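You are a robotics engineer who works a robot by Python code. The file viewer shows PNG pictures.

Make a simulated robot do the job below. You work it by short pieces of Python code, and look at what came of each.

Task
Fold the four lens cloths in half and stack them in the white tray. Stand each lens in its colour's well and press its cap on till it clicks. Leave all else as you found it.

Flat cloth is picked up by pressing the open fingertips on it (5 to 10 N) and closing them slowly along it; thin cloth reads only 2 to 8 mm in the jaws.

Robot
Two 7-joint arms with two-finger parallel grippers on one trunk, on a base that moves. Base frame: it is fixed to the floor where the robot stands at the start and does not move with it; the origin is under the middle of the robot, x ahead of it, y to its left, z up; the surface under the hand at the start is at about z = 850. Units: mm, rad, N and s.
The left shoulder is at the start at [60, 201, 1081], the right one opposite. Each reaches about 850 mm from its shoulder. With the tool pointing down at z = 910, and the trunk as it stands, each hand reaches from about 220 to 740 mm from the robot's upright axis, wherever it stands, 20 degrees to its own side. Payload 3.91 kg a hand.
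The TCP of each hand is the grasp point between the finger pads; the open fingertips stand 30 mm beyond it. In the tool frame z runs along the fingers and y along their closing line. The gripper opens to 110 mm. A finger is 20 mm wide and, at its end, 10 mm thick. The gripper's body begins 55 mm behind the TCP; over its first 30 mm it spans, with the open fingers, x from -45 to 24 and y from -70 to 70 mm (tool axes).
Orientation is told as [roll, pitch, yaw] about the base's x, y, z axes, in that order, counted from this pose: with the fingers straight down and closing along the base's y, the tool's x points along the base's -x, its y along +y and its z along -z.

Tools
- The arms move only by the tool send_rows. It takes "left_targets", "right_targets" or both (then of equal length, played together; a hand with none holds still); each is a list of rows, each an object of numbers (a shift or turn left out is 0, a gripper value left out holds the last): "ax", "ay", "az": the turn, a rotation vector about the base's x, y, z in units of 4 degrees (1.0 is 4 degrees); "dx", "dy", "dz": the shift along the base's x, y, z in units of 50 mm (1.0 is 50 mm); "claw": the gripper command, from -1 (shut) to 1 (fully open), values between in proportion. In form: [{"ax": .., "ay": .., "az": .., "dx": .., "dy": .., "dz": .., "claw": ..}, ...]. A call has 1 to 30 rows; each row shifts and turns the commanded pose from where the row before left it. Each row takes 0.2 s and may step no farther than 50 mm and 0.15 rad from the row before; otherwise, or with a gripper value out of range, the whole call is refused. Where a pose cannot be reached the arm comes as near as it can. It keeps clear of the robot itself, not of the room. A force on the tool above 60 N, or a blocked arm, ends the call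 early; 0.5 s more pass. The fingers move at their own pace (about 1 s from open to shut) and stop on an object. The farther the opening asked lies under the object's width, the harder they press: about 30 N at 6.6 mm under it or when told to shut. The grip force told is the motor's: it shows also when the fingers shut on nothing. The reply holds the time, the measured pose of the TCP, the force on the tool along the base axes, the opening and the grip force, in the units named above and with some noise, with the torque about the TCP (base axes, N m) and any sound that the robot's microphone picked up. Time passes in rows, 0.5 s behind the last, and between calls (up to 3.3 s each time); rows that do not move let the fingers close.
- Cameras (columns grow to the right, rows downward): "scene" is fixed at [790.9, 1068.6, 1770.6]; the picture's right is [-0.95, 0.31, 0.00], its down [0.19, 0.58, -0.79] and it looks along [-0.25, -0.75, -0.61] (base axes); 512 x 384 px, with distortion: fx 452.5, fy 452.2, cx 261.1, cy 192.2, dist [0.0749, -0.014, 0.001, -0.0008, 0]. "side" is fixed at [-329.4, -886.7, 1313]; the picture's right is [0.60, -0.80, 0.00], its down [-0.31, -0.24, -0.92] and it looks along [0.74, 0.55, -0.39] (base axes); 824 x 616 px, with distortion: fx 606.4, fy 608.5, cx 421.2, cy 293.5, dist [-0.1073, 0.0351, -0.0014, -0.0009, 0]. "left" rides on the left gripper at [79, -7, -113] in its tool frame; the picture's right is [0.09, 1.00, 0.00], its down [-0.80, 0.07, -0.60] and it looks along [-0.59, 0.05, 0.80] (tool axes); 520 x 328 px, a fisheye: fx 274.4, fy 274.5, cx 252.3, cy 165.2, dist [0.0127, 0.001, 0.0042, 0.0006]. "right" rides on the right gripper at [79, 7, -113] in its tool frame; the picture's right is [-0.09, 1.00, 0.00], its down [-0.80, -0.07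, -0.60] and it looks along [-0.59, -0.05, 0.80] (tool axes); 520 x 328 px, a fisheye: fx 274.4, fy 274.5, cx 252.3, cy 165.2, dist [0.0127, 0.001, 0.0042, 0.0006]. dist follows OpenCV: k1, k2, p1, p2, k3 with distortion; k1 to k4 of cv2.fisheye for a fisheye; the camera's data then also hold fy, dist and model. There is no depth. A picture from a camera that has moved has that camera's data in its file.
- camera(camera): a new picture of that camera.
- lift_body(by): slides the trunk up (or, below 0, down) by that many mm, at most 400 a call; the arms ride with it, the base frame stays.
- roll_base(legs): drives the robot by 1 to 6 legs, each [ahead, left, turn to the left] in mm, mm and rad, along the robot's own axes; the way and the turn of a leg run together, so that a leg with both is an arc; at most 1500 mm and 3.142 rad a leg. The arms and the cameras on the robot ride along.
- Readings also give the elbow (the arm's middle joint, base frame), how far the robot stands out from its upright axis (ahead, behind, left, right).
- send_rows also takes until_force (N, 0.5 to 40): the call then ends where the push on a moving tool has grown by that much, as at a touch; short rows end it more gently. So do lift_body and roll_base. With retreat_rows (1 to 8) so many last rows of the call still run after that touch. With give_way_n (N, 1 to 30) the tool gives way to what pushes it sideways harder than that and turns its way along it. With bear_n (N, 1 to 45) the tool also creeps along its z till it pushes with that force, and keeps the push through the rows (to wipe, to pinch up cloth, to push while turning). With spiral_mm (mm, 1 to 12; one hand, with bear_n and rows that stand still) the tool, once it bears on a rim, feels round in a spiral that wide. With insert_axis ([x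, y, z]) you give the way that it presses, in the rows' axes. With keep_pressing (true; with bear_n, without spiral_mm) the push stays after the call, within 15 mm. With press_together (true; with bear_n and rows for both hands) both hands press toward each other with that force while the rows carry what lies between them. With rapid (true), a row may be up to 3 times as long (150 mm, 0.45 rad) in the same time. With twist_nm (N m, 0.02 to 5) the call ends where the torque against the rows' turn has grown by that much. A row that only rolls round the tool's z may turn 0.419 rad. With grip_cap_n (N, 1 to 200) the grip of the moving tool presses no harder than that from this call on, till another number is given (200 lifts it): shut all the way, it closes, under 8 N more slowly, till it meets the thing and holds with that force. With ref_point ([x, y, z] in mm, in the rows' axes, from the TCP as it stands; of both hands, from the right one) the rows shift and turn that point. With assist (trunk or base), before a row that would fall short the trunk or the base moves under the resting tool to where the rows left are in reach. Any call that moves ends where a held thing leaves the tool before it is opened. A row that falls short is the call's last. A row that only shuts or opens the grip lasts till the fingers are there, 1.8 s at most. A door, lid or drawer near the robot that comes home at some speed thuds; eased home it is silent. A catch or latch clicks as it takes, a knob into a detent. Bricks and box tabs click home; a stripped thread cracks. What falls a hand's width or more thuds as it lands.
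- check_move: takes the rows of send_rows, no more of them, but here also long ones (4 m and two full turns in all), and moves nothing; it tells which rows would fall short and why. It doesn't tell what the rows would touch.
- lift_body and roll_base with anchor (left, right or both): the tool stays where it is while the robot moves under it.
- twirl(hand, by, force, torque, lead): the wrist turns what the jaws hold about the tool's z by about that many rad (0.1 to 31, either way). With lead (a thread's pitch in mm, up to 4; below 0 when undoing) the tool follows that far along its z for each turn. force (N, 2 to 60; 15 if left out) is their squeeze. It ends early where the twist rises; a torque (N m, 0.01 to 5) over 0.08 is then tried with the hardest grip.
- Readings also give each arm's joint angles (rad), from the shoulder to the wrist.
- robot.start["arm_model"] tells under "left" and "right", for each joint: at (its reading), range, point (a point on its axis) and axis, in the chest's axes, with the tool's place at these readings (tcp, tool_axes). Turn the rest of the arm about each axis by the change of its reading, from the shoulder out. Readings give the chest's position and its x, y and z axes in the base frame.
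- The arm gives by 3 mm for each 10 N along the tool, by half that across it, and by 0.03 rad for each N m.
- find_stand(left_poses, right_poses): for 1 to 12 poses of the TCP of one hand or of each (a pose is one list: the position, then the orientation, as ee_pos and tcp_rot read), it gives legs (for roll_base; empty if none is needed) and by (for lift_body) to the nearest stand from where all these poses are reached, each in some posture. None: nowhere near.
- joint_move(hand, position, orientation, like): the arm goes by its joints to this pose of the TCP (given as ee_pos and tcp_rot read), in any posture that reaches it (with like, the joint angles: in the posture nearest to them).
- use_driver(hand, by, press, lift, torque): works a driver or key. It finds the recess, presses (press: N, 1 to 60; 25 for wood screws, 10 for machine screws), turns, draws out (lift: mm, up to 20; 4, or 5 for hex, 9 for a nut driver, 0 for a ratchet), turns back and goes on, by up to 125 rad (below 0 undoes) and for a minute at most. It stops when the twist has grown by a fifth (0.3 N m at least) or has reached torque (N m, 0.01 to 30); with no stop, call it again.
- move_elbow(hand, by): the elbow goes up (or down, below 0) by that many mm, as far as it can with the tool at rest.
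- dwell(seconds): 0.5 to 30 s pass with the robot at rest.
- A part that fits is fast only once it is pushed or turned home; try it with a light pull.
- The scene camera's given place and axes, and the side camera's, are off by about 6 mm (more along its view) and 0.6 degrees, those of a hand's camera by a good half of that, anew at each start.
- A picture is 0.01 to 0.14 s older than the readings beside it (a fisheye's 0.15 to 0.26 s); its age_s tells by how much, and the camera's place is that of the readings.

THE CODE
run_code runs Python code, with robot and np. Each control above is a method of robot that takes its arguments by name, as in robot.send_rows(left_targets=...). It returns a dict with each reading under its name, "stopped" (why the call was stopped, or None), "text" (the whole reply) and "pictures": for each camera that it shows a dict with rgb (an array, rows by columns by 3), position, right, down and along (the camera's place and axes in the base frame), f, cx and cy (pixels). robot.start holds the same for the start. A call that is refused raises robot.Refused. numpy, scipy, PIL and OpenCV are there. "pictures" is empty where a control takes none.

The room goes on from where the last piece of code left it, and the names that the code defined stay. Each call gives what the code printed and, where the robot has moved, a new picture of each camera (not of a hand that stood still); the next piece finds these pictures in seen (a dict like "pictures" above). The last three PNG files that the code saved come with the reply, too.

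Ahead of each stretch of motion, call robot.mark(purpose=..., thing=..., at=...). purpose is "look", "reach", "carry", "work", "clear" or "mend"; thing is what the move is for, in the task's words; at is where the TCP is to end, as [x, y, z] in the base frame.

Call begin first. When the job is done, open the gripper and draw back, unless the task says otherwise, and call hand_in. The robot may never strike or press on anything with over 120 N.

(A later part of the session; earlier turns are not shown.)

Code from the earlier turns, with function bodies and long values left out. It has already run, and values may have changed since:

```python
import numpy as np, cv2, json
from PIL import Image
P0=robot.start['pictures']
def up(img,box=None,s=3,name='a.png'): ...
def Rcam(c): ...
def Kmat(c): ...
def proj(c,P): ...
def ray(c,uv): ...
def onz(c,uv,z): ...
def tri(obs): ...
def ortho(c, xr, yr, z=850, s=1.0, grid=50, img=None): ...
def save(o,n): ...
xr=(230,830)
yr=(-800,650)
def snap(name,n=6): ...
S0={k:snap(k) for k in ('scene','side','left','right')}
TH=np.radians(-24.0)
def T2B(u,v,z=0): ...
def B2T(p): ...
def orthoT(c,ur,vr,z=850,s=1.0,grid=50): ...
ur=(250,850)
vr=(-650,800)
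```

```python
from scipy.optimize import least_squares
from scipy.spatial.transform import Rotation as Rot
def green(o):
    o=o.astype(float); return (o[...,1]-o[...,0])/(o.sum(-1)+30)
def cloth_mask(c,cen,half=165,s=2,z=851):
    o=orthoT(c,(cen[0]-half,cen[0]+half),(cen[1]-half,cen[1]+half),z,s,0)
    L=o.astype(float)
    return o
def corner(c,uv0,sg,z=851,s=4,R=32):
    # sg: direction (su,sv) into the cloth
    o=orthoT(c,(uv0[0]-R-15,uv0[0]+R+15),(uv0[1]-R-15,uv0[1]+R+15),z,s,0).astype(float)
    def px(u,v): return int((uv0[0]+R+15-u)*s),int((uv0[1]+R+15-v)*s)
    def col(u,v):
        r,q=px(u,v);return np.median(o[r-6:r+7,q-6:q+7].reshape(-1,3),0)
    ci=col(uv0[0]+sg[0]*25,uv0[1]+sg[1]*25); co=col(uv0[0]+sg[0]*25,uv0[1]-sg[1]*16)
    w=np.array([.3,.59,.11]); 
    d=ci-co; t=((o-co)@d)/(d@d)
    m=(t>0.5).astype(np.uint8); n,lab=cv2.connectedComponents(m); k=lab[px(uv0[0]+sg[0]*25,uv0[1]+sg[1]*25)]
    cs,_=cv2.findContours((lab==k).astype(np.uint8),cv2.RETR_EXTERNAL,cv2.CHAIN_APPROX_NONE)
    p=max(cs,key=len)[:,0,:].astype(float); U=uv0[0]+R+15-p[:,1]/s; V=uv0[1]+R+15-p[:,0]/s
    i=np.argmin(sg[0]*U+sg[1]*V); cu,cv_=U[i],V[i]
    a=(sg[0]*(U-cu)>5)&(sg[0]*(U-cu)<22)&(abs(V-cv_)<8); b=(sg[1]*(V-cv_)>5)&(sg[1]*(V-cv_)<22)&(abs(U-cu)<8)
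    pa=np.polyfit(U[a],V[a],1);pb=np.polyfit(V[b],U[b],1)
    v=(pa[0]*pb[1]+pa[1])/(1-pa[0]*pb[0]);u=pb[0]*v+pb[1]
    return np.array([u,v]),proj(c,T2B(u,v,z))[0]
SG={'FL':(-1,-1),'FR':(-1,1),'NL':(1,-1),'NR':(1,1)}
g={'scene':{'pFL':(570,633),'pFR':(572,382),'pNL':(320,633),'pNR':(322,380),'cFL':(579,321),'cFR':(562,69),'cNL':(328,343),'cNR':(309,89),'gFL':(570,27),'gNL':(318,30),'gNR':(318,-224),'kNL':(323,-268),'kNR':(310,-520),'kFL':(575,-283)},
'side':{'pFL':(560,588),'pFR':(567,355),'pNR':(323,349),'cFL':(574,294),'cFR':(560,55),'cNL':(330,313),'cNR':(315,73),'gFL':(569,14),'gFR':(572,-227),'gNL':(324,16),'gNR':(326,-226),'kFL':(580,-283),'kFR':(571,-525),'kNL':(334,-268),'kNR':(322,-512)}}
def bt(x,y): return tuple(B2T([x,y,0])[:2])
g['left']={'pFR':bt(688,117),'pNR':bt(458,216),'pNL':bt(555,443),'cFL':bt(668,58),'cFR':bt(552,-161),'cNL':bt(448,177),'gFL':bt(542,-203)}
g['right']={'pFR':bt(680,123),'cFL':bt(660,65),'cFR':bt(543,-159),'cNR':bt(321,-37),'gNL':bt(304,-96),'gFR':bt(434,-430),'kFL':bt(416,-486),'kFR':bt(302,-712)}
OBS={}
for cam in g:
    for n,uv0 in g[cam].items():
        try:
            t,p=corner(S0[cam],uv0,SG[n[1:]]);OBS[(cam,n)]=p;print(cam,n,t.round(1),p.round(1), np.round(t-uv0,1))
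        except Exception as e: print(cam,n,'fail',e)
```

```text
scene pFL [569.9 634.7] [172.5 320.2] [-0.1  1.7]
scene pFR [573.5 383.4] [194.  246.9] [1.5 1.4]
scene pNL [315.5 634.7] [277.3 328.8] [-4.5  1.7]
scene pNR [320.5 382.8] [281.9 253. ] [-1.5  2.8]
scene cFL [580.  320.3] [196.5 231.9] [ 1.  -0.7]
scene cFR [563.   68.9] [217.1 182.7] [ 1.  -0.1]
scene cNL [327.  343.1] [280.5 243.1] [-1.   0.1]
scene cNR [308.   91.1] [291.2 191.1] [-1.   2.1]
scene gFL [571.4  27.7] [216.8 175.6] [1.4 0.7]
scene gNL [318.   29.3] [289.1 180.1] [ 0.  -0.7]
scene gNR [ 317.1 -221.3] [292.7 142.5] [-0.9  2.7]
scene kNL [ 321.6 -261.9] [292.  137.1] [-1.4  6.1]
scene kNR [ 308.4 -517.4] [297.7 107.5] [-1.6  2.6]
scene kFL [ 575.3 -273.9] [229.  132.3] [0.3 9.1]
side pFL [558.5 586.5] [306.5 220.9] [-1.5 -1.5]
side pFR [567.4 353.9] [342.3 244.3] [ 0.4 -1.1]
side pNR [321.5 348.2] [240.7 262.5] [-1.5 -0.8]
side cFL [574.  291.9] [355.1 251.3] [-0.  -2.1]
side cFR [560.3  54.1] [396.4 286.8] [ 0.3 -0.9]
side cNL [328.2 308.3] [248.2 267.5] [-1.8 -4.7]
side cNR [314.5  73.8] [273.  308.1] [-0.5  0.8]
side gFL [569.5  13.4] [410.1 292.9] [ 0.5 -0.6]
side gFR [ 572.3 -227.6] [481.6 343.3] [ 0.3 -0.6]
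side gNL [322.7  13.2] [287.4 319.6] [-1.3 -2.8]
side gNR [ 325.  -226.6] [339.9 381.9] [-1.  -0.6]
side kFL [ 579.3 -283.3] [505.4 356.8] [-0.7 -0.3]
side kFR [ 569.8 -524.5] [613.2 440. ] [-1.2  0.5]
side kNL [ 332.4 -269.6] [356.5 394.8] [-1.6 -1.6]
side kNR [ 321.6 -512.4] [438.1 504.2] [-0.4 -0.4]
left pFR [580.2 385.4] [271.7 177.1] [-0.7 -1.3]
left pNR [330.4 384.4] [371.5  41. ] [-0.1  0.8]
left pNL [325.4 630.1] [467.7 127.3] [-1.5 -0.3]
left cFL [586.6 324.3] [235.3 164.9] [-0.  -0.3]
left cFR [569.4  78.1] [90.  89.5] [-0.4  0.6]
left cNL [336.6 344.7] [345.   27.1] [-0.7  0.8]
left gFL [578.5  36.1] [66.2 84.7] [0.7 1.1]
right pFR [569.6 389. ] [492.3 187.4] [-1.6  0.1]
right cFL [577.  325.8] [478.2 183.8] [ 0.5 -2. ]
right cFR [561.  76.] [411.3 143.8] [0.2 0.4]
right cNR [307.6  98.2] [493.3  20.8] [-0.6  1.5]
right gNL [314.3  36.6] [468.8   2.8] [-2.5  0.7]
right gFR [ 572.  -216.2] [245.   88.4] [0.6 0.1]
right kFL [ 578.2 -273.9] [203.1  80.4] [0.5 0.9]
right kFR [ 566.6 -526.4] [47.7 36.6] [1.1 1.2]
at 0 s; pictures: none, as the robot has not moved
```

```python
R0=np.diag([-1.,1,-1])
def Rtool(rpy): return Rot.from_euler('xyz',rpy).as_matrix()@R0
st=robot.start
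def fingerpts(pos,rpy,w):
    R=Rtool(rpy);out=[]
    for sy in(-1,1):
        for x,y in((-10,0),(10,0),(10,10),(-10,10)):
            out.append(np.array(pos)+R@np.array([x,sy*(w/2+y),30]))
    return np.array(out)
def crop(c,box,s,pts=None,cols=None,grid=0,gamma=1.0):
    img=c['rgb'][box[1]:box[3],box[0]:box[2]]
    if gamma!=1: img=(255*(img/255.)**gamma).astype(np.uint8)
    o=np.ascontiguousarray(cv2.resize(img,None,fx=s,fy=s,interpolation=cv2.INTER_CUBIC))
    if pts is not None:
        for i,p in enumerate(pts):
            q=((np.array(p)-box[:2]+0.5)*s-0.5)
            if np.all(np.abs(q)<1e4): cv2.circle(o,(int(round(q[0])),int(round(q[1]))),1 if len(pts)>30 else 2,(255,0,0) if cols is None else cols[i],-1)
    if grid:
        for x in range((box[0]//grid+1)*grid,box[2],grid):
            q=int((x-box[0]+0.5)*s);cv2.line(o,(q,0),(q,8),(255,255,0),1);cv2.putText(o,str(x),(q-10,20),0,0.35,(255,255,0),1)
        for y in range((box[1]//grid+1)*grid,box[3],grid):
            q=int((y-box[1]+0.5)*s);cv2.line(o,(0,q),(8,q),(255,255,0),1);cv2.putText(o,str(y),(10,q+4),0,0.35,(255,255,0),1)
    return o
FL_=fingerpts(st['left_ee_pos'],st['left_tcp_rot'],109.9);FR_=fingerpts(st['right_ee_pos'],st['right_tcp_rot'],109.9)
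a=np.vstack([np.hstack([crop(S0['left'],(120,95,190,145),10,proj(S0['left'],FL_),grid=10),crop(S0['left'],(320,110,390,160),10,proj(S0['left'],FL_),grid=10)]),
 np.hstack([crop(S0['right'],(120,105,190,155),10,proj(S0['right'],FR_),grid=10),crop(S0['right'],(335,90,405,140),10,proj(S0['right'],FR_),grid=10)])])
save(a,'a.png')
A=np.vstack([FL_,FR_])
save(np.vstack([crop(S0['side'],(230,150,370,200),10,proj(S0['side'],A),grid=10),crop(S0['side'],(390,195,530,245),10,proj(S0['side'],A),grid=10)]),'b.png')
save(np.hstack([crop(S0['scene'],(220,120,290,200),10,proj(S0['scene'],A),grid=10),crop(S0['scene'],(210,40,280,120),10,proj(S0['scene'],A),grid=10)]),'c.png')
print(proj(S0['side'],A).round(1));print(proj(S0['scene'],A).round(1));print(proj(S0['left'],FL_).round(1));print(proj(S0['right'],FR_).round(1))
```

```text
[[312.7 180.5]
 [305.4 182.4]
 [308.9 183. ]
 [316.2 181.2]
 [276.9 174. ]
 [269.5 175.7]
 [266.5 175.2]
 [273.8 173.5]
 [492.7 226.8]
 [485.4 230.1]
 [491.6 231.5]
 [498.8 228.1]
 [430.2 213.9]
 [422.4 216.8]
 [417.  215.7]
 [424.9 212.9]]
[[240.1 161.4]
 [246.7 160.3]
 [245.7 158.5]
 [239.1 159.6]
 [251.3 182.9]
 [258.3 181.6]
 [259.5 183.7]
 [252.4 185. ]
 [232.5  83.4]
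 [237.7  82.7]
 [237.   81.6]
 [231.8  82.3]
 [240.8  95.8]
 [246.2  95. ]
 [247.1  96.2]
 [241.6  97. ]]
[[161.9 136.6]
 [159.2 107.7]
 [143.6 107.2]
 [147.1 135.8]
 [334.  149.4]
 [341.9 122.1]
 [356.6 123.9]
 [348.1 150.7]]
[[167.9 151.9]
 [159.9 124.8]
 [145.3 126.6]
 [153.9 153.1]
 [339.6 139.2]
 [342.2 110.4]
 [357.9 109.8]
 [354.5 138.3]]
at 0 s; pictures: a.png, b.png, c.png
```

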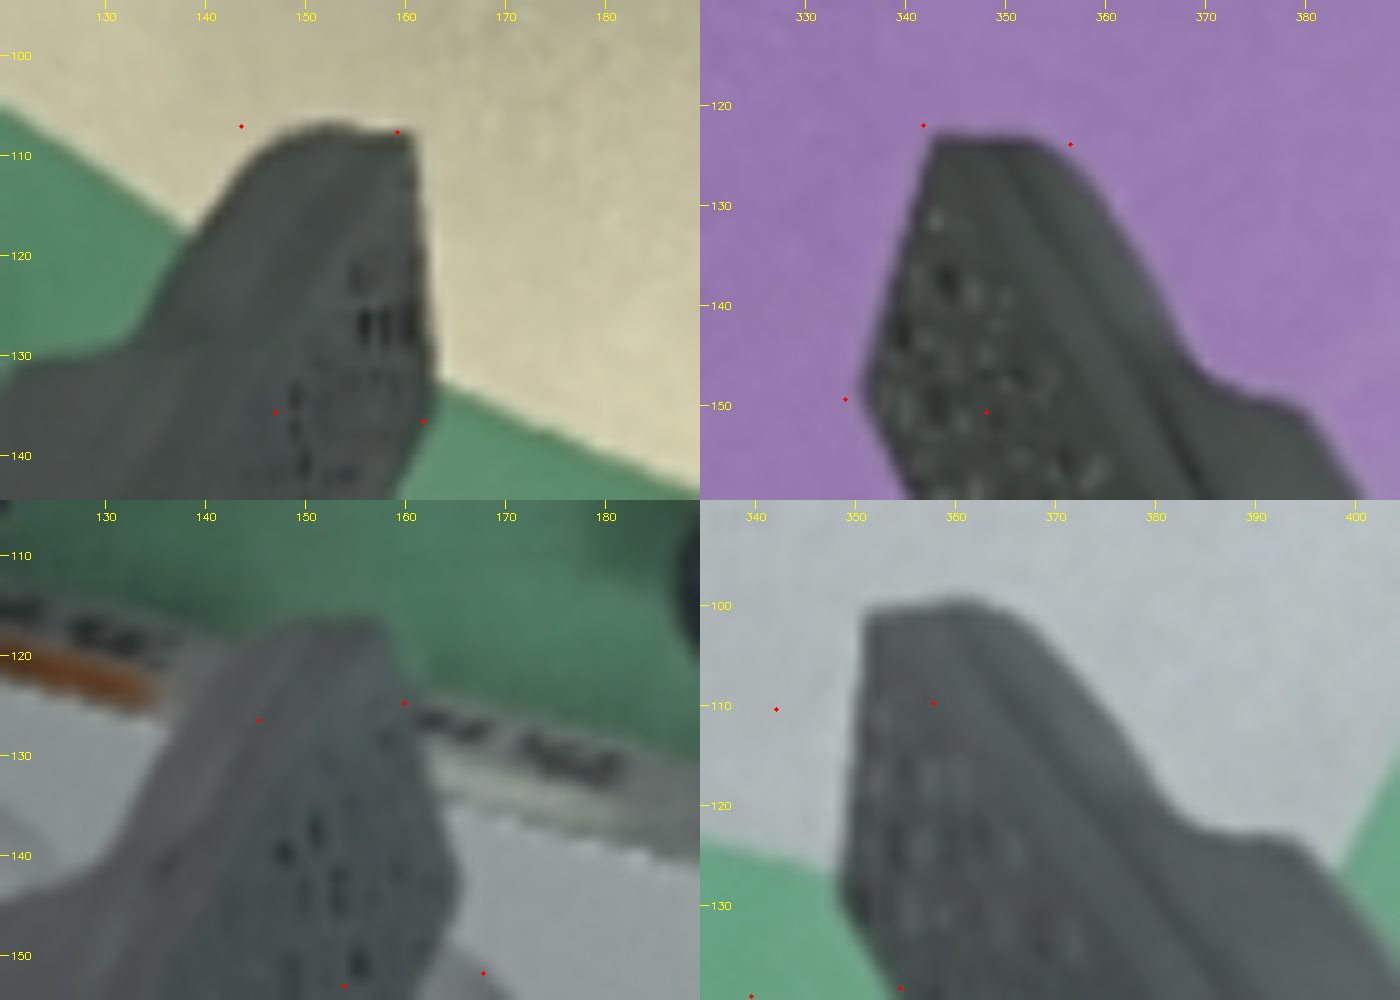

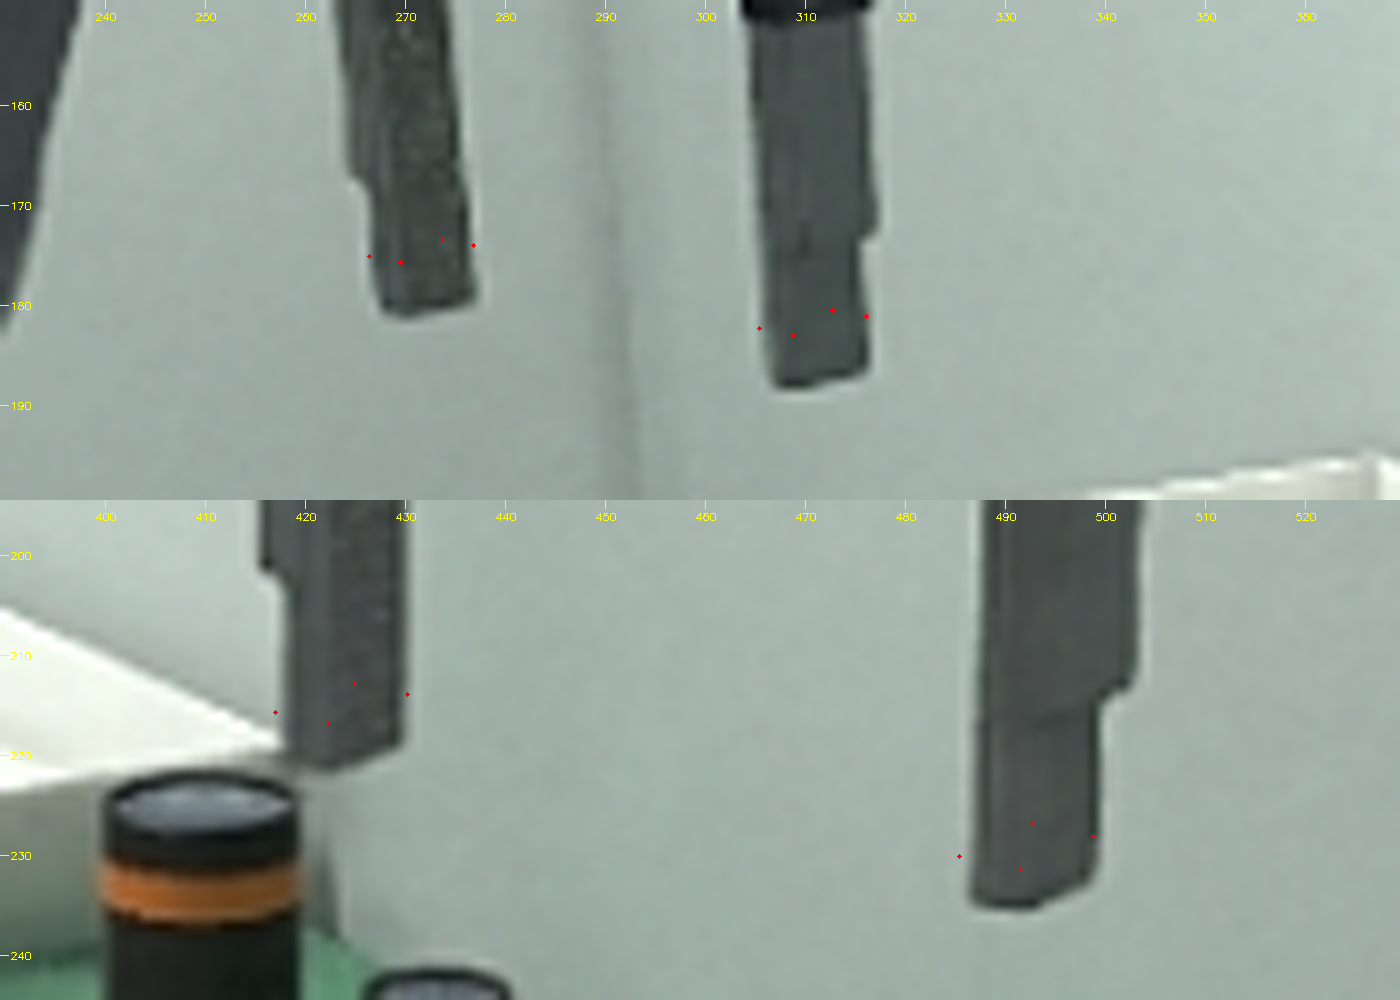

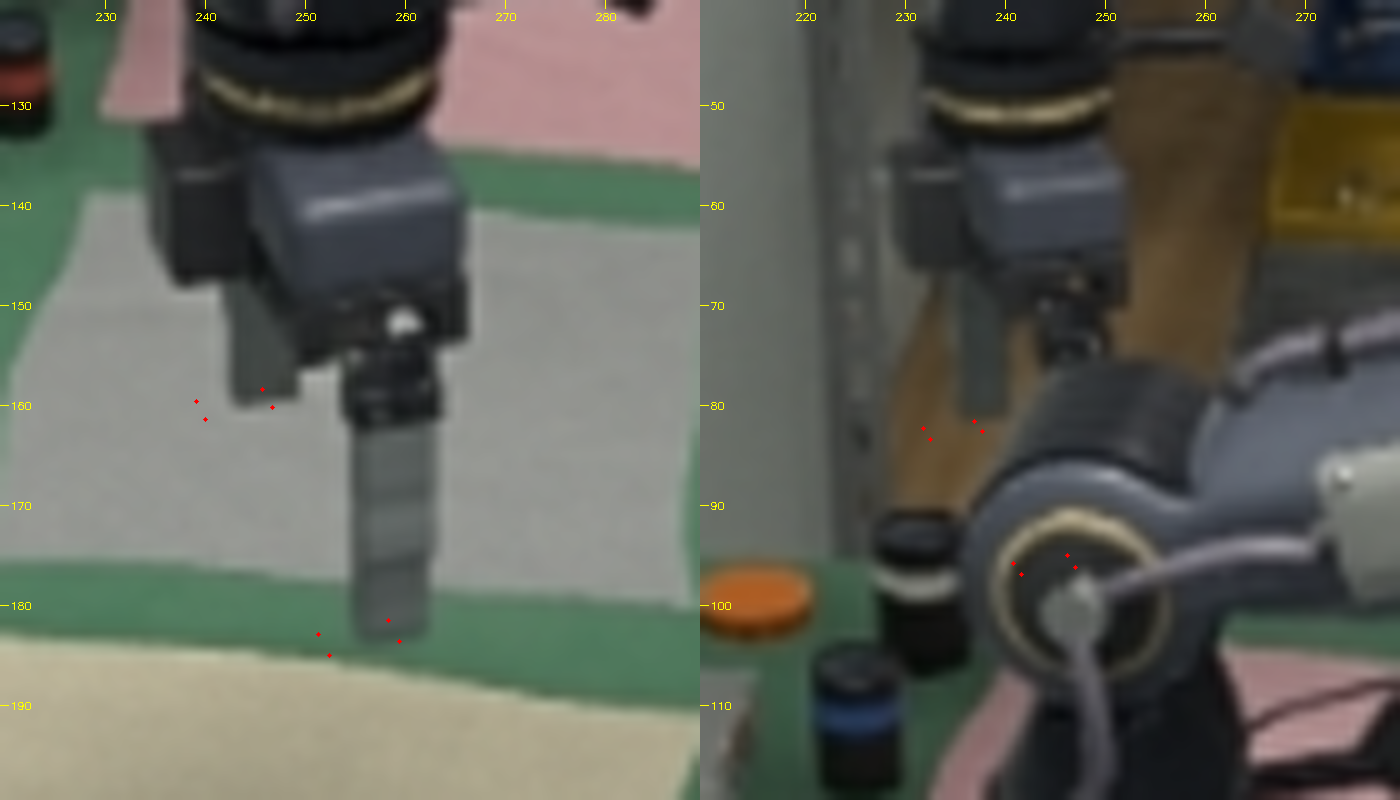

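```python
CN=['scene','side','left','right']
CORR={k:np.zeros(6) for k in CN}
def fix(c,name,x=None):
    x=CORR[name] if x is None else x
    R=Rcam(c); u_,_,vt=np.linalg.svd(R); R=u_@vt
    Rn=Rot.from_rotvec(x[:3]).as_matrix()@R
    d=dict(c); d['position']=np.array(c['position'])+x[3:]@R; d['right'],d['down'],d['along']=Rn
    return d
KNOWN=[]  # (cam, told camera, 3D point, pixel, sigma)
def tp(side,p): return np.array(st[side+'_ee_pos'])+Rtool(st[side+'_tcp_rot'])@np.array(p,float)
def tp_cam(c,name,p):
    # a tool-frame point, placed by the told camera pose
    sg=1 if name=='left' else -1
    Rt=np.array([[sg*0.0872,0.9962,0],[-0.8004,sg*0.0700,-0.5953],[-0.5930,sg*0.0519,0.8035]])
    return Rt
for cam,p,uv in [('left',(10,-55,30),(161.0,107.5)),('left',(-10,-55,30),(163.3,135)),('left',(10,55,30),(342.7,122.7)),('left',(-10,55,30),(335.3,149)),
                 ('right',(10,-55,30),(158.0,116.5)),('right',(-10,-55,30),(165.8,144)),('right',(10,55,30),(350.8,100.3)),('right',(-10,55,30),(348,128.5))]:
    KNOWN.append((cam,S0[cam],tp(cam,p),np.array(uv),1.0))
for cam,side,sy,off in [('side','left',-1,(.6,5.5)),('side','left',1,(.7,5.5)),('side','right',-1,(.7,4.3)),('side','right',1,(.4,5.0)),('scene','left',1,(3.1,-1)),('scene','left',-1,(3,-1.1)),('scene','right',-1,(3,-1.8))]:
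    P=tp(side,(0,sy*60,30));KNOWN.append((cam,S0[cam],P,proj(S0[cam],P)[0]+off,0.6))
FREE=[(cam,S0[cam],n,p,0.6) for (cam,n),p in OBS.items()]
def BA(verbose=True,zprior=(851,5),planez={}):
    names=sorted({f[2] for f in FREE})
    init=[]
    for n in names:
        ob=[(fix(f[1],f[0]),f[3]) for f in FREE if f[2]==n]
        init.append(PT[n] if n in PT else (onz(ob[0][0],ob[0][1],851)[0] if n[0] in 'pcgk' and len(n)==3 else tri(ob)[0]))
    x0=np.r_[np.concatenate([CORR[k] for k in CN]),np.ravel(init),zprior[0]]
    def res(x):
        C={k:x[6*i:6*i+6] for i,k in enumerate(CN)};P=dict(zip(names,x[24:-1].reshape(-1,3)));r=[];cache={}
        def cc(cam,c):
            if id(c) not in cache: cache[id(c)]=fix(c,cam,C[cam])
            return cache[id(c)]
        for cam,c,X,uv,s in KNOWN: r+=list((proj(cc(cam,c),X)[0]-uv)/s)
        for cam,c,n,uv,s in FREE: r+=list((proj(cc(cam,c),P[n])[0]-uv)/s)
        for k in CN:
            a,t=(0.0105,6) if k in('scene','side') else (0.006,3.5)
            r+=list(C[k][:3]/a)+list(C[k][3:]/np.array([t,t,1.5*t]))
        for n in names:
            if n[0] in 'pcgk' and len(n)==3: r.append((P[n][2]-x[-1])/0.3)
        r.append((x[-1]-zprior[0])/zprior[1])
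        return np.array(r)
    s=least_squares(res,x0,loss='soft_l1',x_scale='jac')
    for i,k in enumerate(CN): CORR[k]=s.x[6*i:6*i+6]
    PT.update(dict(zip(names,s.x[24:-1].reshape(-1,3))))
    if verbose:
        for k in CN: print(k,np.degrees(CORR[k][:3]).round(2),CORR[k][3:].round(1))
        print('z',s.x[-1],'rms',np.sqrt(np.mean(res(s.x)**2)))
    return s.x[-1],res(s.x)
PT={}
z,r=BA()
print(r[:2*len(KNOWN)+2*len(FREE)].reshape(-1,2).round(1).tolist())
for n in sorted(PT): print(n,B2T(PT[n]).round(1))
C0={k:fix(S0[k],k) for k in CN}
save(np.vstack([orthoT(C0['scene'],ur,vr,z),orthoT(C0['side'],ur,vr,z)]),'a.png')
save(np.vstack([crop(C0['scene'],(75,215,200,335),7,grid=10)]),'b.png')
save(np.vstack([crop(C0['side'],(300,185,450,275),9,grid=10)]),'c.png')
```

```text
scene [0.12 0.29 0.11] [-2.2  0.1  8. ]
side [-0.33 -0.14 -0.27] [-3.8 -1.1 -6. ]
left [-0.08 -0.2   0.06] [-1.4  0.6 -1.5]
right [ 0.23 -0.07 -0.22] [-2.3  3.5  9.9]
z 849.9123624570051 rms 0.4234606833119071
[[0.3, -0.2], [0.4, 1.1], [-0.4, -0.7], [-0.8, 0.1], [-0.4, -1.0], [0.3, 0.6], [-0.1, -0.6], [-0.2, 2.0], [-0.2, -0.5], [-0.4, -0.3], [-0.6, 0.4], [0.4, -0.3], [-0.0, -0.0], [0.0, -0.1], [-0.0, 0.4], [0.0, -0.0], [-0.1, 0.1], [-0.2, -0.5], [-0.0, 0.0], [-0.2, 0.3], [0.2, 0.5], [0.1, -0.3], [-0.6, 0.5], [0.0, 0.2], [0.7, 0.3], [0.4, 0.2], [-0.4, -0.7], [-0.0, -0.0], [0.0, -1.5], [0.0, -0.1], [0.2, 0.7], [0.4, 0.0], [-0.1, 0.1], [0.1, 0.2], [0.0, -0.3], [0.3, 0.3], [0.0, 0.0], [0.2, -0.1], [-0.3, 0.0], [0.1, -0.1], [-0.2, -0.2], [0.1, 0.1], [-0.2, -0.1], [-0.0, 0.0], [0.4, -0.0], [0.2, -0.1], [0.5, 0.2], [-0.1, 0.0], [-0.5, -0.1], [0.0, 0.0], [-0.1, -0.0], [-0.5, -0.1], [0.0, -0.1], [0.7, 0.4], [0.4, -0.3], [-0.6, 0.3], [0.1, -0.2], [-0.0, 0.1], [0.3, -0.1]]
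cFL [587.5 324.6 849.9]
cFR [570.8  76.3 849.9]
cNL [335.7 344.7 849.9]
cNR [319.3  97.4 849.9]
gFL [579.9  34.6 849.9]
gFR [ 580.3 -214.6  849.9]
gNL [327.   35.6 849.9]
gNR [ 327.8 -212.6  849.9]
kFL [ 586.5 -271.7  849.9]
kFR [ 573.8 -519.7  849.9]
kNL [ 334.7 -256.8  849.9]
kNR [ 321.8 -506.   849.9]
pFL [575.8 635.7 849.9]
pFR [580.6 386.5 850. ]
pNL [323.1 633.8 849.9]
pNR [329.1 384.7 849.9]
at 0 s; pictures: a.png, b.png, c.png
```

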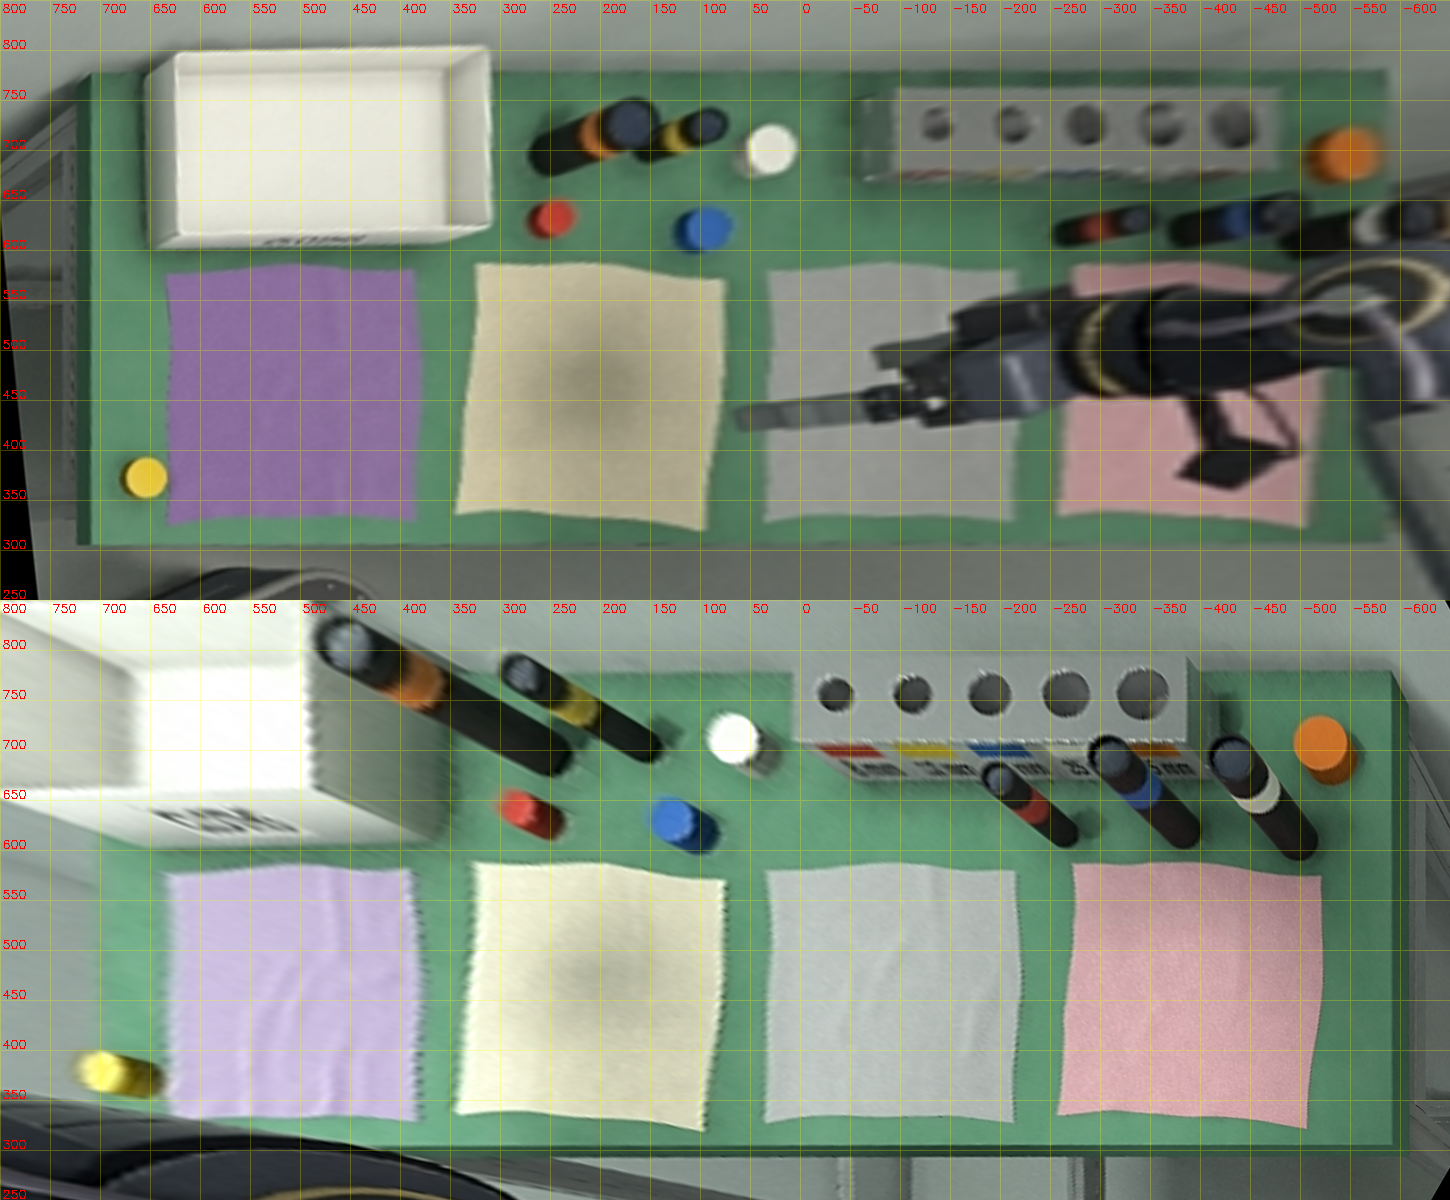

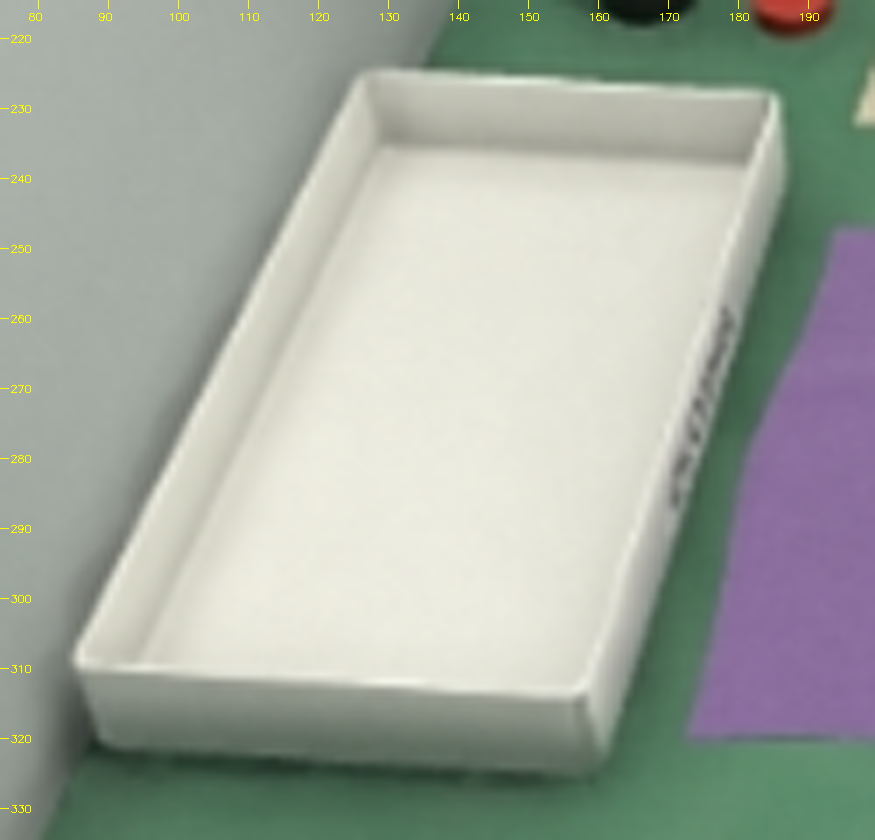

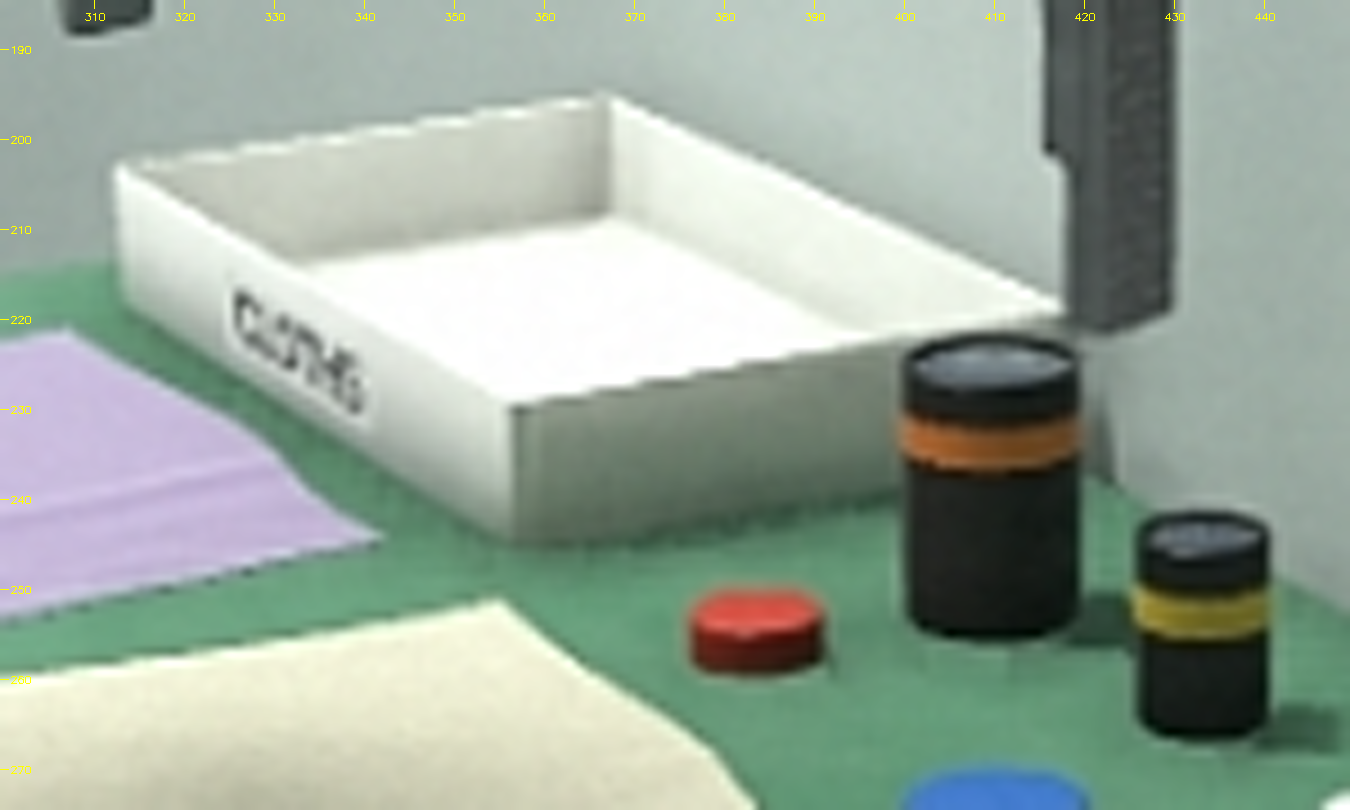

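```python
tr={'FR':((126,224.3),(418.5,219)),'NR':((185.7,227.5),(356.8,229.6)),'NL':((158.5,314.2),(312.3,202.5)),'FL':((85,309.7),(367,194.8))}
for k,(a,b) in tr.items():
    p,e=tri([(C0['scene'],a),(C0['side'],b)]);print(k,B2T(p).round(1),e)
print('floor in',B2T(onz(C0['scene'],[(129,235.3),(181.5,237.8)],853)).round(1),B2T(onz(C0['side'],[(367.5,208.3)],853)).round(1))
save(crop(C0['side'],(160,100,480,616),2,grid=20,gamma=0.8),'a.png')
save(crop(C0['scene'],(50,280,460,384),3,grid=20,gamma=0.7),'b.png')
save(crop(C0['side'],(0,200,420,616),3,grid=20,gamma=0.7),'c.png')
```

```text
FR [780.3 358.6 893.7] [0.4, 0.4]
NR [607.6 354.4 893.1] [0.4, 0.4]
NL [600.7 653.4 894.2] [1.9, 1.9]
FL [772.6 657.  894.5] [0.7, 0.7]
floor in [[778.5 360.6 853. ]
 [624.1 356.  853. ]] [[775.1 661.2 853. ]]
at 0 s; pictures: a.png, b.png, c.png
```

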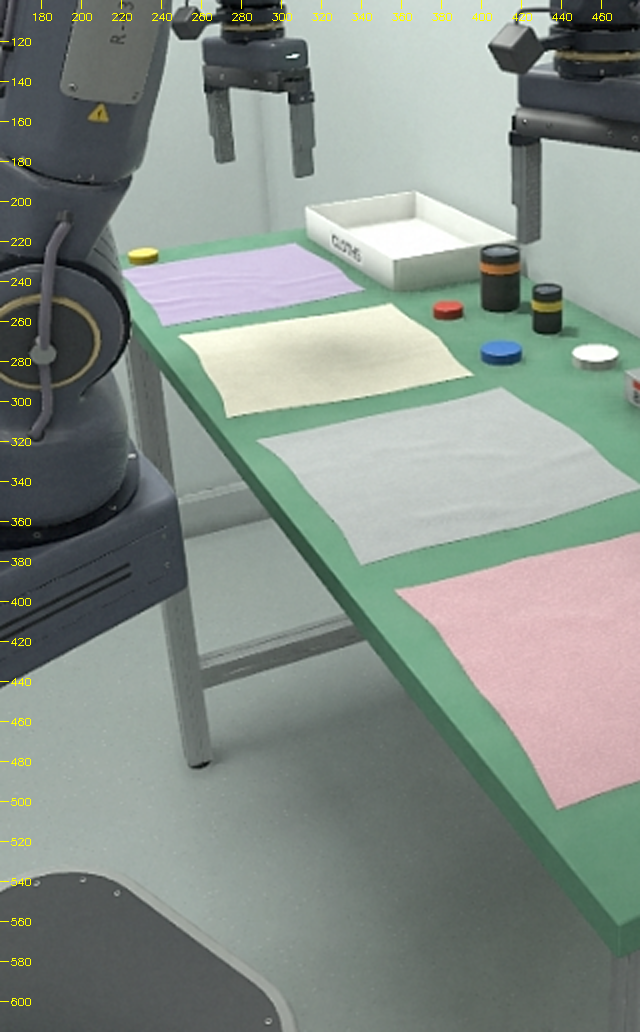

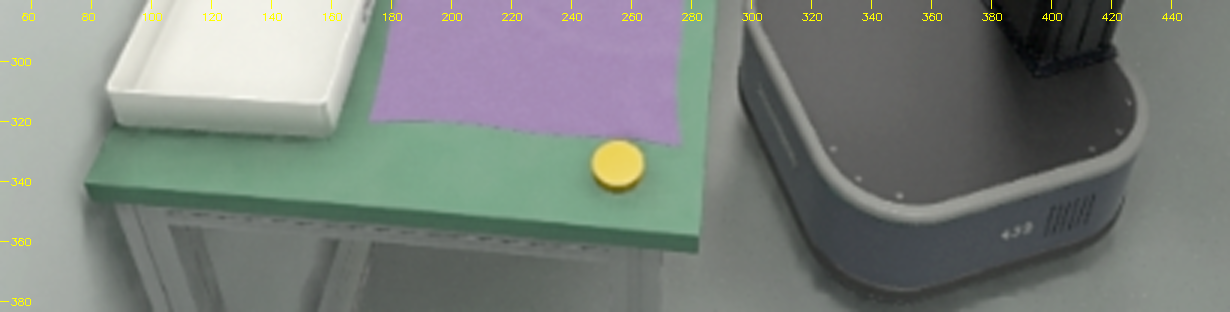

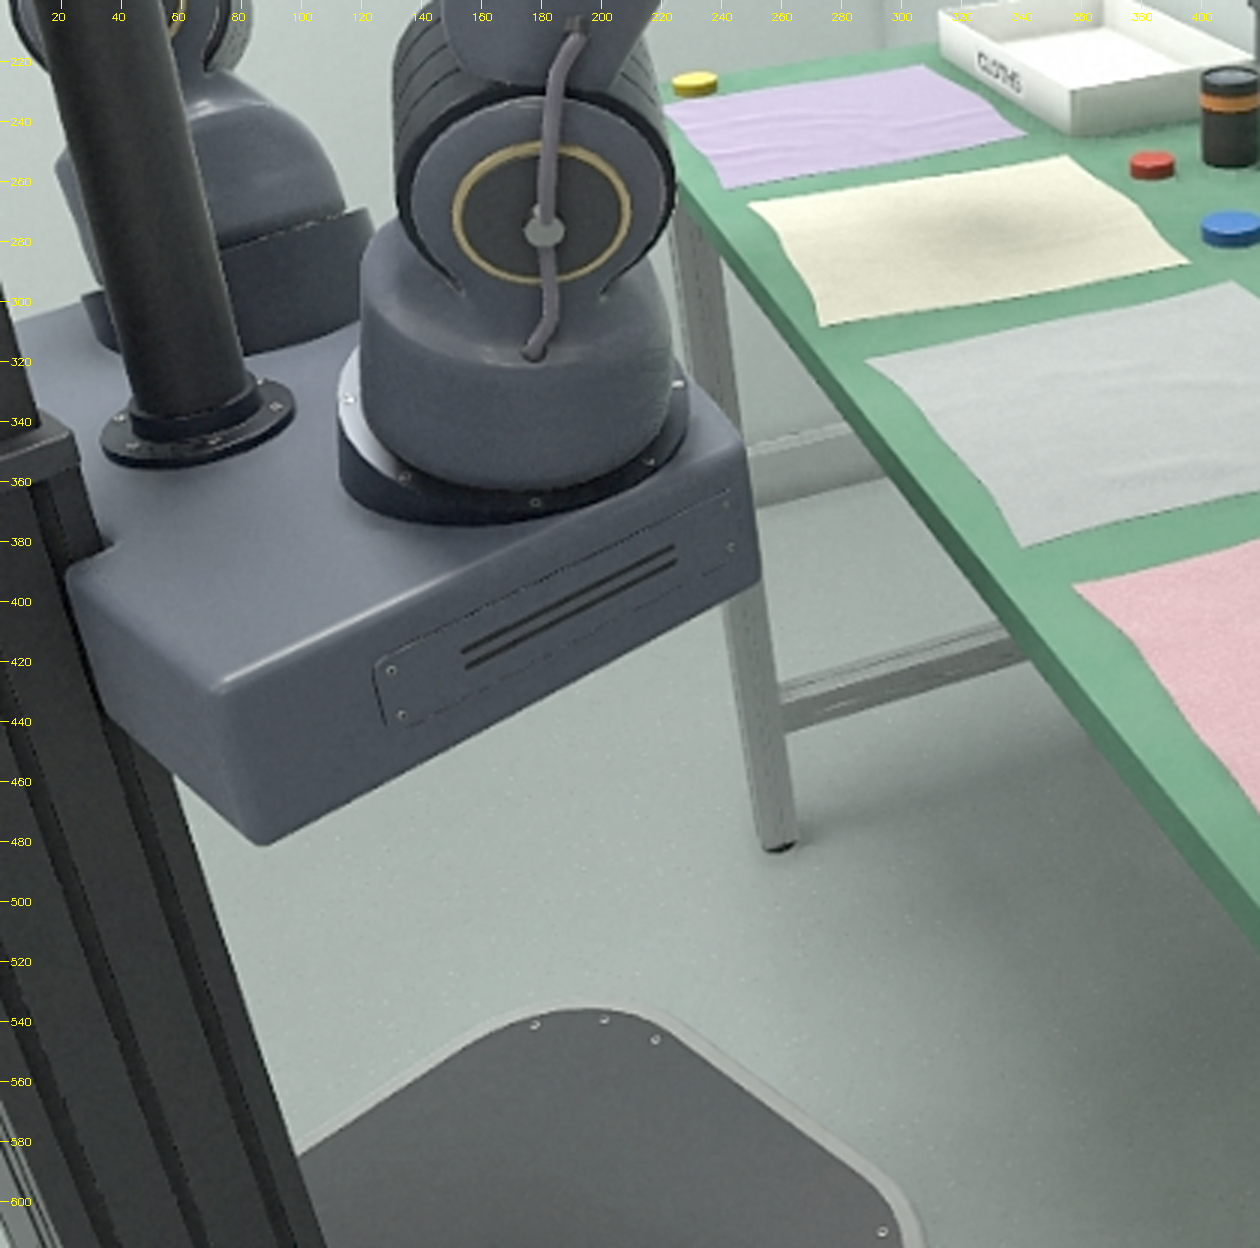

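```python
c=C0['side'];sc=C0['scene']
sk=B2T(onz(c,[(251,368),(295,359.5)],0));print('end wall skirting',sk.round(0))
for uv in [(293,150),(295,210),(291,100)]:
    r=ray(c,uv)[0];o=B2T(c['position']);r=B2T(r);t=(sk[:,1].mean()+12-o[1])/r[1];print('corner',(o+t*r).round(0))
print('leg',B2T(onz(c,[(259,482)],0)).round(0))
print('table corners',B2T(onz(sc,[(78.5,340.5),(282.5,358)],849)).round(0),B2T(onz(c,[(472,565),(758,419)],849)).round(0))
# base outline
print('base low rim',onz(sc,[(297,305),(305,335),(322,362),(350,377),(400,365),(420,352)],30).round(0))
# trunk plate
for z in (900,920): print('trunk top',z,onz(sc,[(327,140),(326,155),(345,188),(386,222),(465,200)],z).round(0))
print('trunk',onz(c,[(247,347),(73,430)],920).round(0))
print(tri([(c,(247,346)),(sc,(326,139))]))
save(crop(sc,(280,110,512,384),4,grid=20,gamma=0.7),'a.png')
```

```text
end wall skirting [[ 529. 1423.    0.]
 [ 724. 1403.    0.]]
corner [ 801. 1425.  915.]
corner [ 790. 1425.  670.]
corner [ 808. 1425. 1108.]
leg [[352. 668.   0.]]
table corners [[775. 708. 849.]
 [306. 708. 849.]] [[ 307. -595.  849.]
 [ 780. -590.  849.]]
base low rim [[ 208. -196.   30.]
 [ 234.  -33.   30.]
 [ 216.  109.   30.]
 [ 135.  204.   30.]
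 [ -86.  217.   30.]
 [-200.  190.   30.]]
trunk top 900 [[ 119. -229.  900.]
 [ 165. -138.  900.]
 [ 187.   56.  900.]
 [ 149.  239.  900.]
 [-128.  222.  900.]]
trunk top 920 [[ 135. -199.  920.]
 [ 179. -110.  920.]
 [ 201.   79.  920.]
 [ 164.  258.  920.]
 [-106.  241.  920.]]
trunk [[ 120. -241.  920.]
 [-131. -243.  920.]]
(array([ 130.18474036, -222.57924747,  910.74087029]), [2.6, 2.6])
at 0 s; pictures: a.png
```

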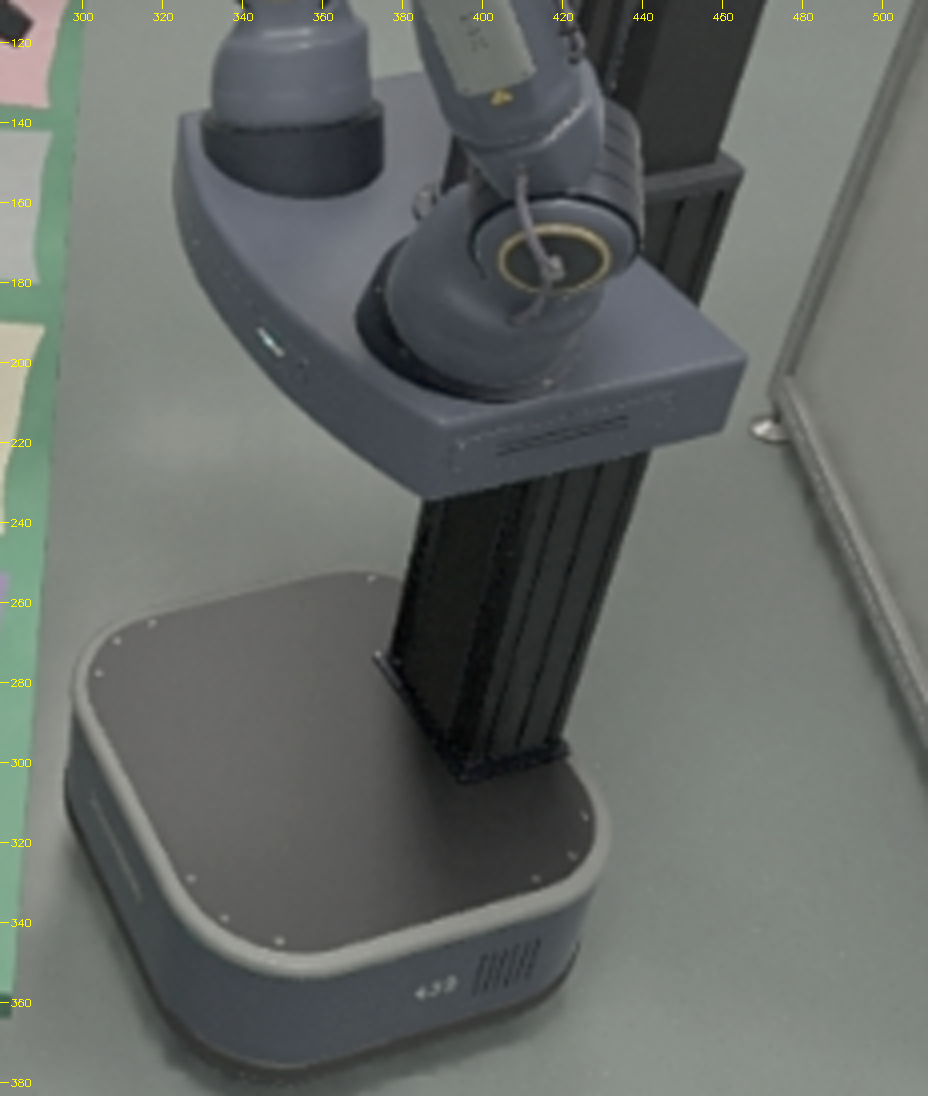

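```python
LAST=dict(robot.start)
def keep(r,show=True):
    global LAST
    LAST=r
    if show: brief(r)
    return r
def pose(side,r=None):
    r=LAST if r is None else r
    return np.array(r[side+'_ee_pos'],float),Rtool(r[side+'_tcp_rot'])
def Rz(a): return Rot.from_euler('z',a).as_matrix()
def Ry(a): return Rot.from_euler('y',a).as_matrix()
def RT(yaw=0,tilt=0,tyaw=0):
    # table axes, degrees; tilt>0: fingers point away from the robot
    return Rz(TH+np.radians(tyaw))@Ry(-np.radians(tilt))@Rz(np.radians(yaw))@R0
def PB(u,v,z): return np.array(T2B(float(u),float(v),float(z)))
def brief(r):
    print('t',r.get('time'),'stopped:',r.get('stopped'))
    for s in('left','right'):
        p,R=pose(s,r);e=Rot.from_matrix(Rz(-TH)@R@R0).as_euler('xyz',degrees=True)
        print(f" {s:5s} uvz",B2T(p).round(1),'rpyT',e.round(1),'F',np.round(B2T(r[s+'_wrist_force']),1),'M',np.round(B2T(r[s+'_ft_torque']),2),'w',r[s+'_width'],'g',r[s+'_finger_force'])
    x=r['robot x, y, heading'];print(' base',B2T([x[0],x[1],0])[:2].round(1),round(np.degrees(x[2]-TH),2),'chest z',r['chest position'][2])
    known=('time:','left_','right_','trunk travel','robot x','stands out','chest ')
    for l in r['text'].split('\n'):
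        if l.strip() and not l.startswith(known): print(' >',l)
def claw(w): return float(np.clip(w/55.-1,-1,1))
def torows(p0,R0_,poses):
    rows=[];p,R=p0,R0_
    for q,Q,w in poses:
        d=(q-p)/50;a=Rot.from_matrix(Q@R.T).as_rotvec()/np.radians(4)
        row=dict(dx=float(d[0]),dy=float(d[1]),dz=float(d[2]),ax=float(a[0]),ay=float(a[1]),az=float(a[2]))
        if w is not None: row['claw']=claw(w)
        rows.append(row);p,R=q,Q
    return rows
def prof(n,a=0.25):
    t=np.linspace(0,1,2001);v=np.minimum(1,np.minimum(t,1-t)/a+0.08) if a>0 else np.ones_like(t);s=np.r_[0,np.cumsum((v[1:]+v[:-1])/2)];s/=s[-1]
    return np.interp(np.arange(1,n+1)/n,t,s)
def curve(p0,Ra,wps,blend=40):
    # dense polyline through the waypoints, corners rounded; each waypoint is (p,R or None)
    P=[p0]+[np.array(w[0],float) for w in wps];Rs=[Ra]
    for w in wps: Rs.append(Rs[-1] if w[1] is None else w[1])
    pts=[];qs=[];rv=[Rot.from_matrix(Rs[i+1]@Rs[i].T).as_rotvec() for i in range(len(wps))]
    for i in range(len(wps)):
        L=max(np.linalg.norm(P[i+1]-P[i]),np.linalg.norm(rv[i])*320,1e-3);m=max(int(L),1)
        for t in np.arange(m)/m: pts.append(P[i]+(P[i+1]-P[i])*t);qs.append((Rot.from_rotvec(rv[i]*t)*Rot.from_matrix(Rs[i])).as_quat())
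    pts.append(P[-1]);qs.append(Rot.from_matrix(Rs[-1]).as_quat())
    pts=np.array(pts);qs=np.array(qs)
    for i in range(1,len(qs)):
        if qs[i]@qs[i-1]<0: qs[i]*=-1
    X=np.c_[pts,qs];N=len(X);Y=X.copy()
    if len(wps)>1:
        for i in range(N):
            h=min(blend,i,N-1-i);Y[i]=X[i-h:i+h+1].mean(0)
    return Y
def plan(side,wps,w=None,n=None,step=40,blend=30,start=None,a=0.25,wspan=(0,1)):
    p0,Ra=pose(side) if start is None else start
    Y=curve(p0,Ra,wps,blend)
    if n is None: n=max(2,int(np.ceil(len(Y)/step/(1-a*0.85))))
    s=prof(n,a)*(len(Y)-1);out=[]
    for j,k in enumerate(s):
        y=np.array([np.interp(k,np.arange(len(Y)),Y[:,c]) for c in range(7)])
        out.append([y[:3],Rot.from_quat(y[3:]).as_matrix(),None])
    if w is not None: out[int(wspan[0]*(n-1))][2]=w
    return out
def plan2(L,R,wl=None,wr=None,**k):
    n=k.pop('n',None) or max(len(plan('left',L,**k)),len(plan('right',R,**k)))
    return plan('left',L,wl,n,**k),plan('right',R,wr,n,**k)
def args(L,R):
    a={}
    if L: a['left_targets']=torows(*pose('left'),L)
    if R: a['right_targets']=torows(*pose('right'),R)
    return a
def go(L=None,R=None,show=True,**k): return keep(robot.send_rows(**args(L,R),**k),show)
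def chk(L=None,R=None): print(robot.check_move(**args(L,R))['text'])
def leg_to(u,v,head=0):
    x,y,h=LAST['robot x, y, heading'];t=PB(u,v,0)[:2]-[x,y];th=TH+np.radians(head)-h
    d=Rz(-h)[:2,:2]@t
    if abs(th)>1e-4: d=np.linalg.solve(np.array([[np.sin(th),np.cos(th)-1],[1-np.cos(th),np.sin(th)]])/th,d)
    return [float(d[0]),float(d[1]),float(th)]
def pinchpts(k,inset=25):
    q={n:B2T(PT[k+n])[:2] for n in SG};l=(q['FL']+q['NL'])/2;r=(q['FR']+q['NR'])/2;d=(l-r)/np.linalg.norm(l-r)
    return l-d*inset,r+d*inset,-np.degrees(np.arctan2(d[0],d[1]))
for k in 'kgcp': print(k,pinchpts(k))
leg=leg_to(45,-200);print(leg)
l,r,a=pinchpts('k')
robot.mark(purpose='reach',thing='pink lens cloth',at=PB(*r,880).tolist())
res=keep(robot.roll_base(legs=[leg]))
```

```text
k (array([ 459.3115419 , -289.19622449]), array([ 449.06483689, -487.8954074 ]), np.float64(-2.9520672478986074))
g (array([453.47046033,  10.11210285]), array([ 453.95321841, -188.59364437]), np.float64(0.13920053418033318))
c (array([459.90628778, 309.69627203]), array([446.70991306, 111.80898617]), np.float64(-3.815195861143138))
p (array([450.0230253 , 609.75017819]), array([454.3395179 , 410.59516358]), np.float64(1.2416362845633995))
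[1.7633607614465445, -209.03508937215744, -0.4168790204786391]
t 2.2 stopped: None
 left  uvz [ 541.6 -124.  1073.8] rpyT [-0.  -0.1  0.7] F [ 0.1  0.1 -0.1] M [-0.03  0.01  0.  ] w 109.9 g 0.1
 right uvz [ 435.8 -610.  1092.1] rpyT [0.1 0.1 0.7] F [-0.1  0.2  0.1] M [-0.03 -0.01 -0.01] w 109.9 g 0.0
 base [  43.6 -199.4] 0.62 chest z 1080.8
at 2 s; pictures: scene, right, left, side
```

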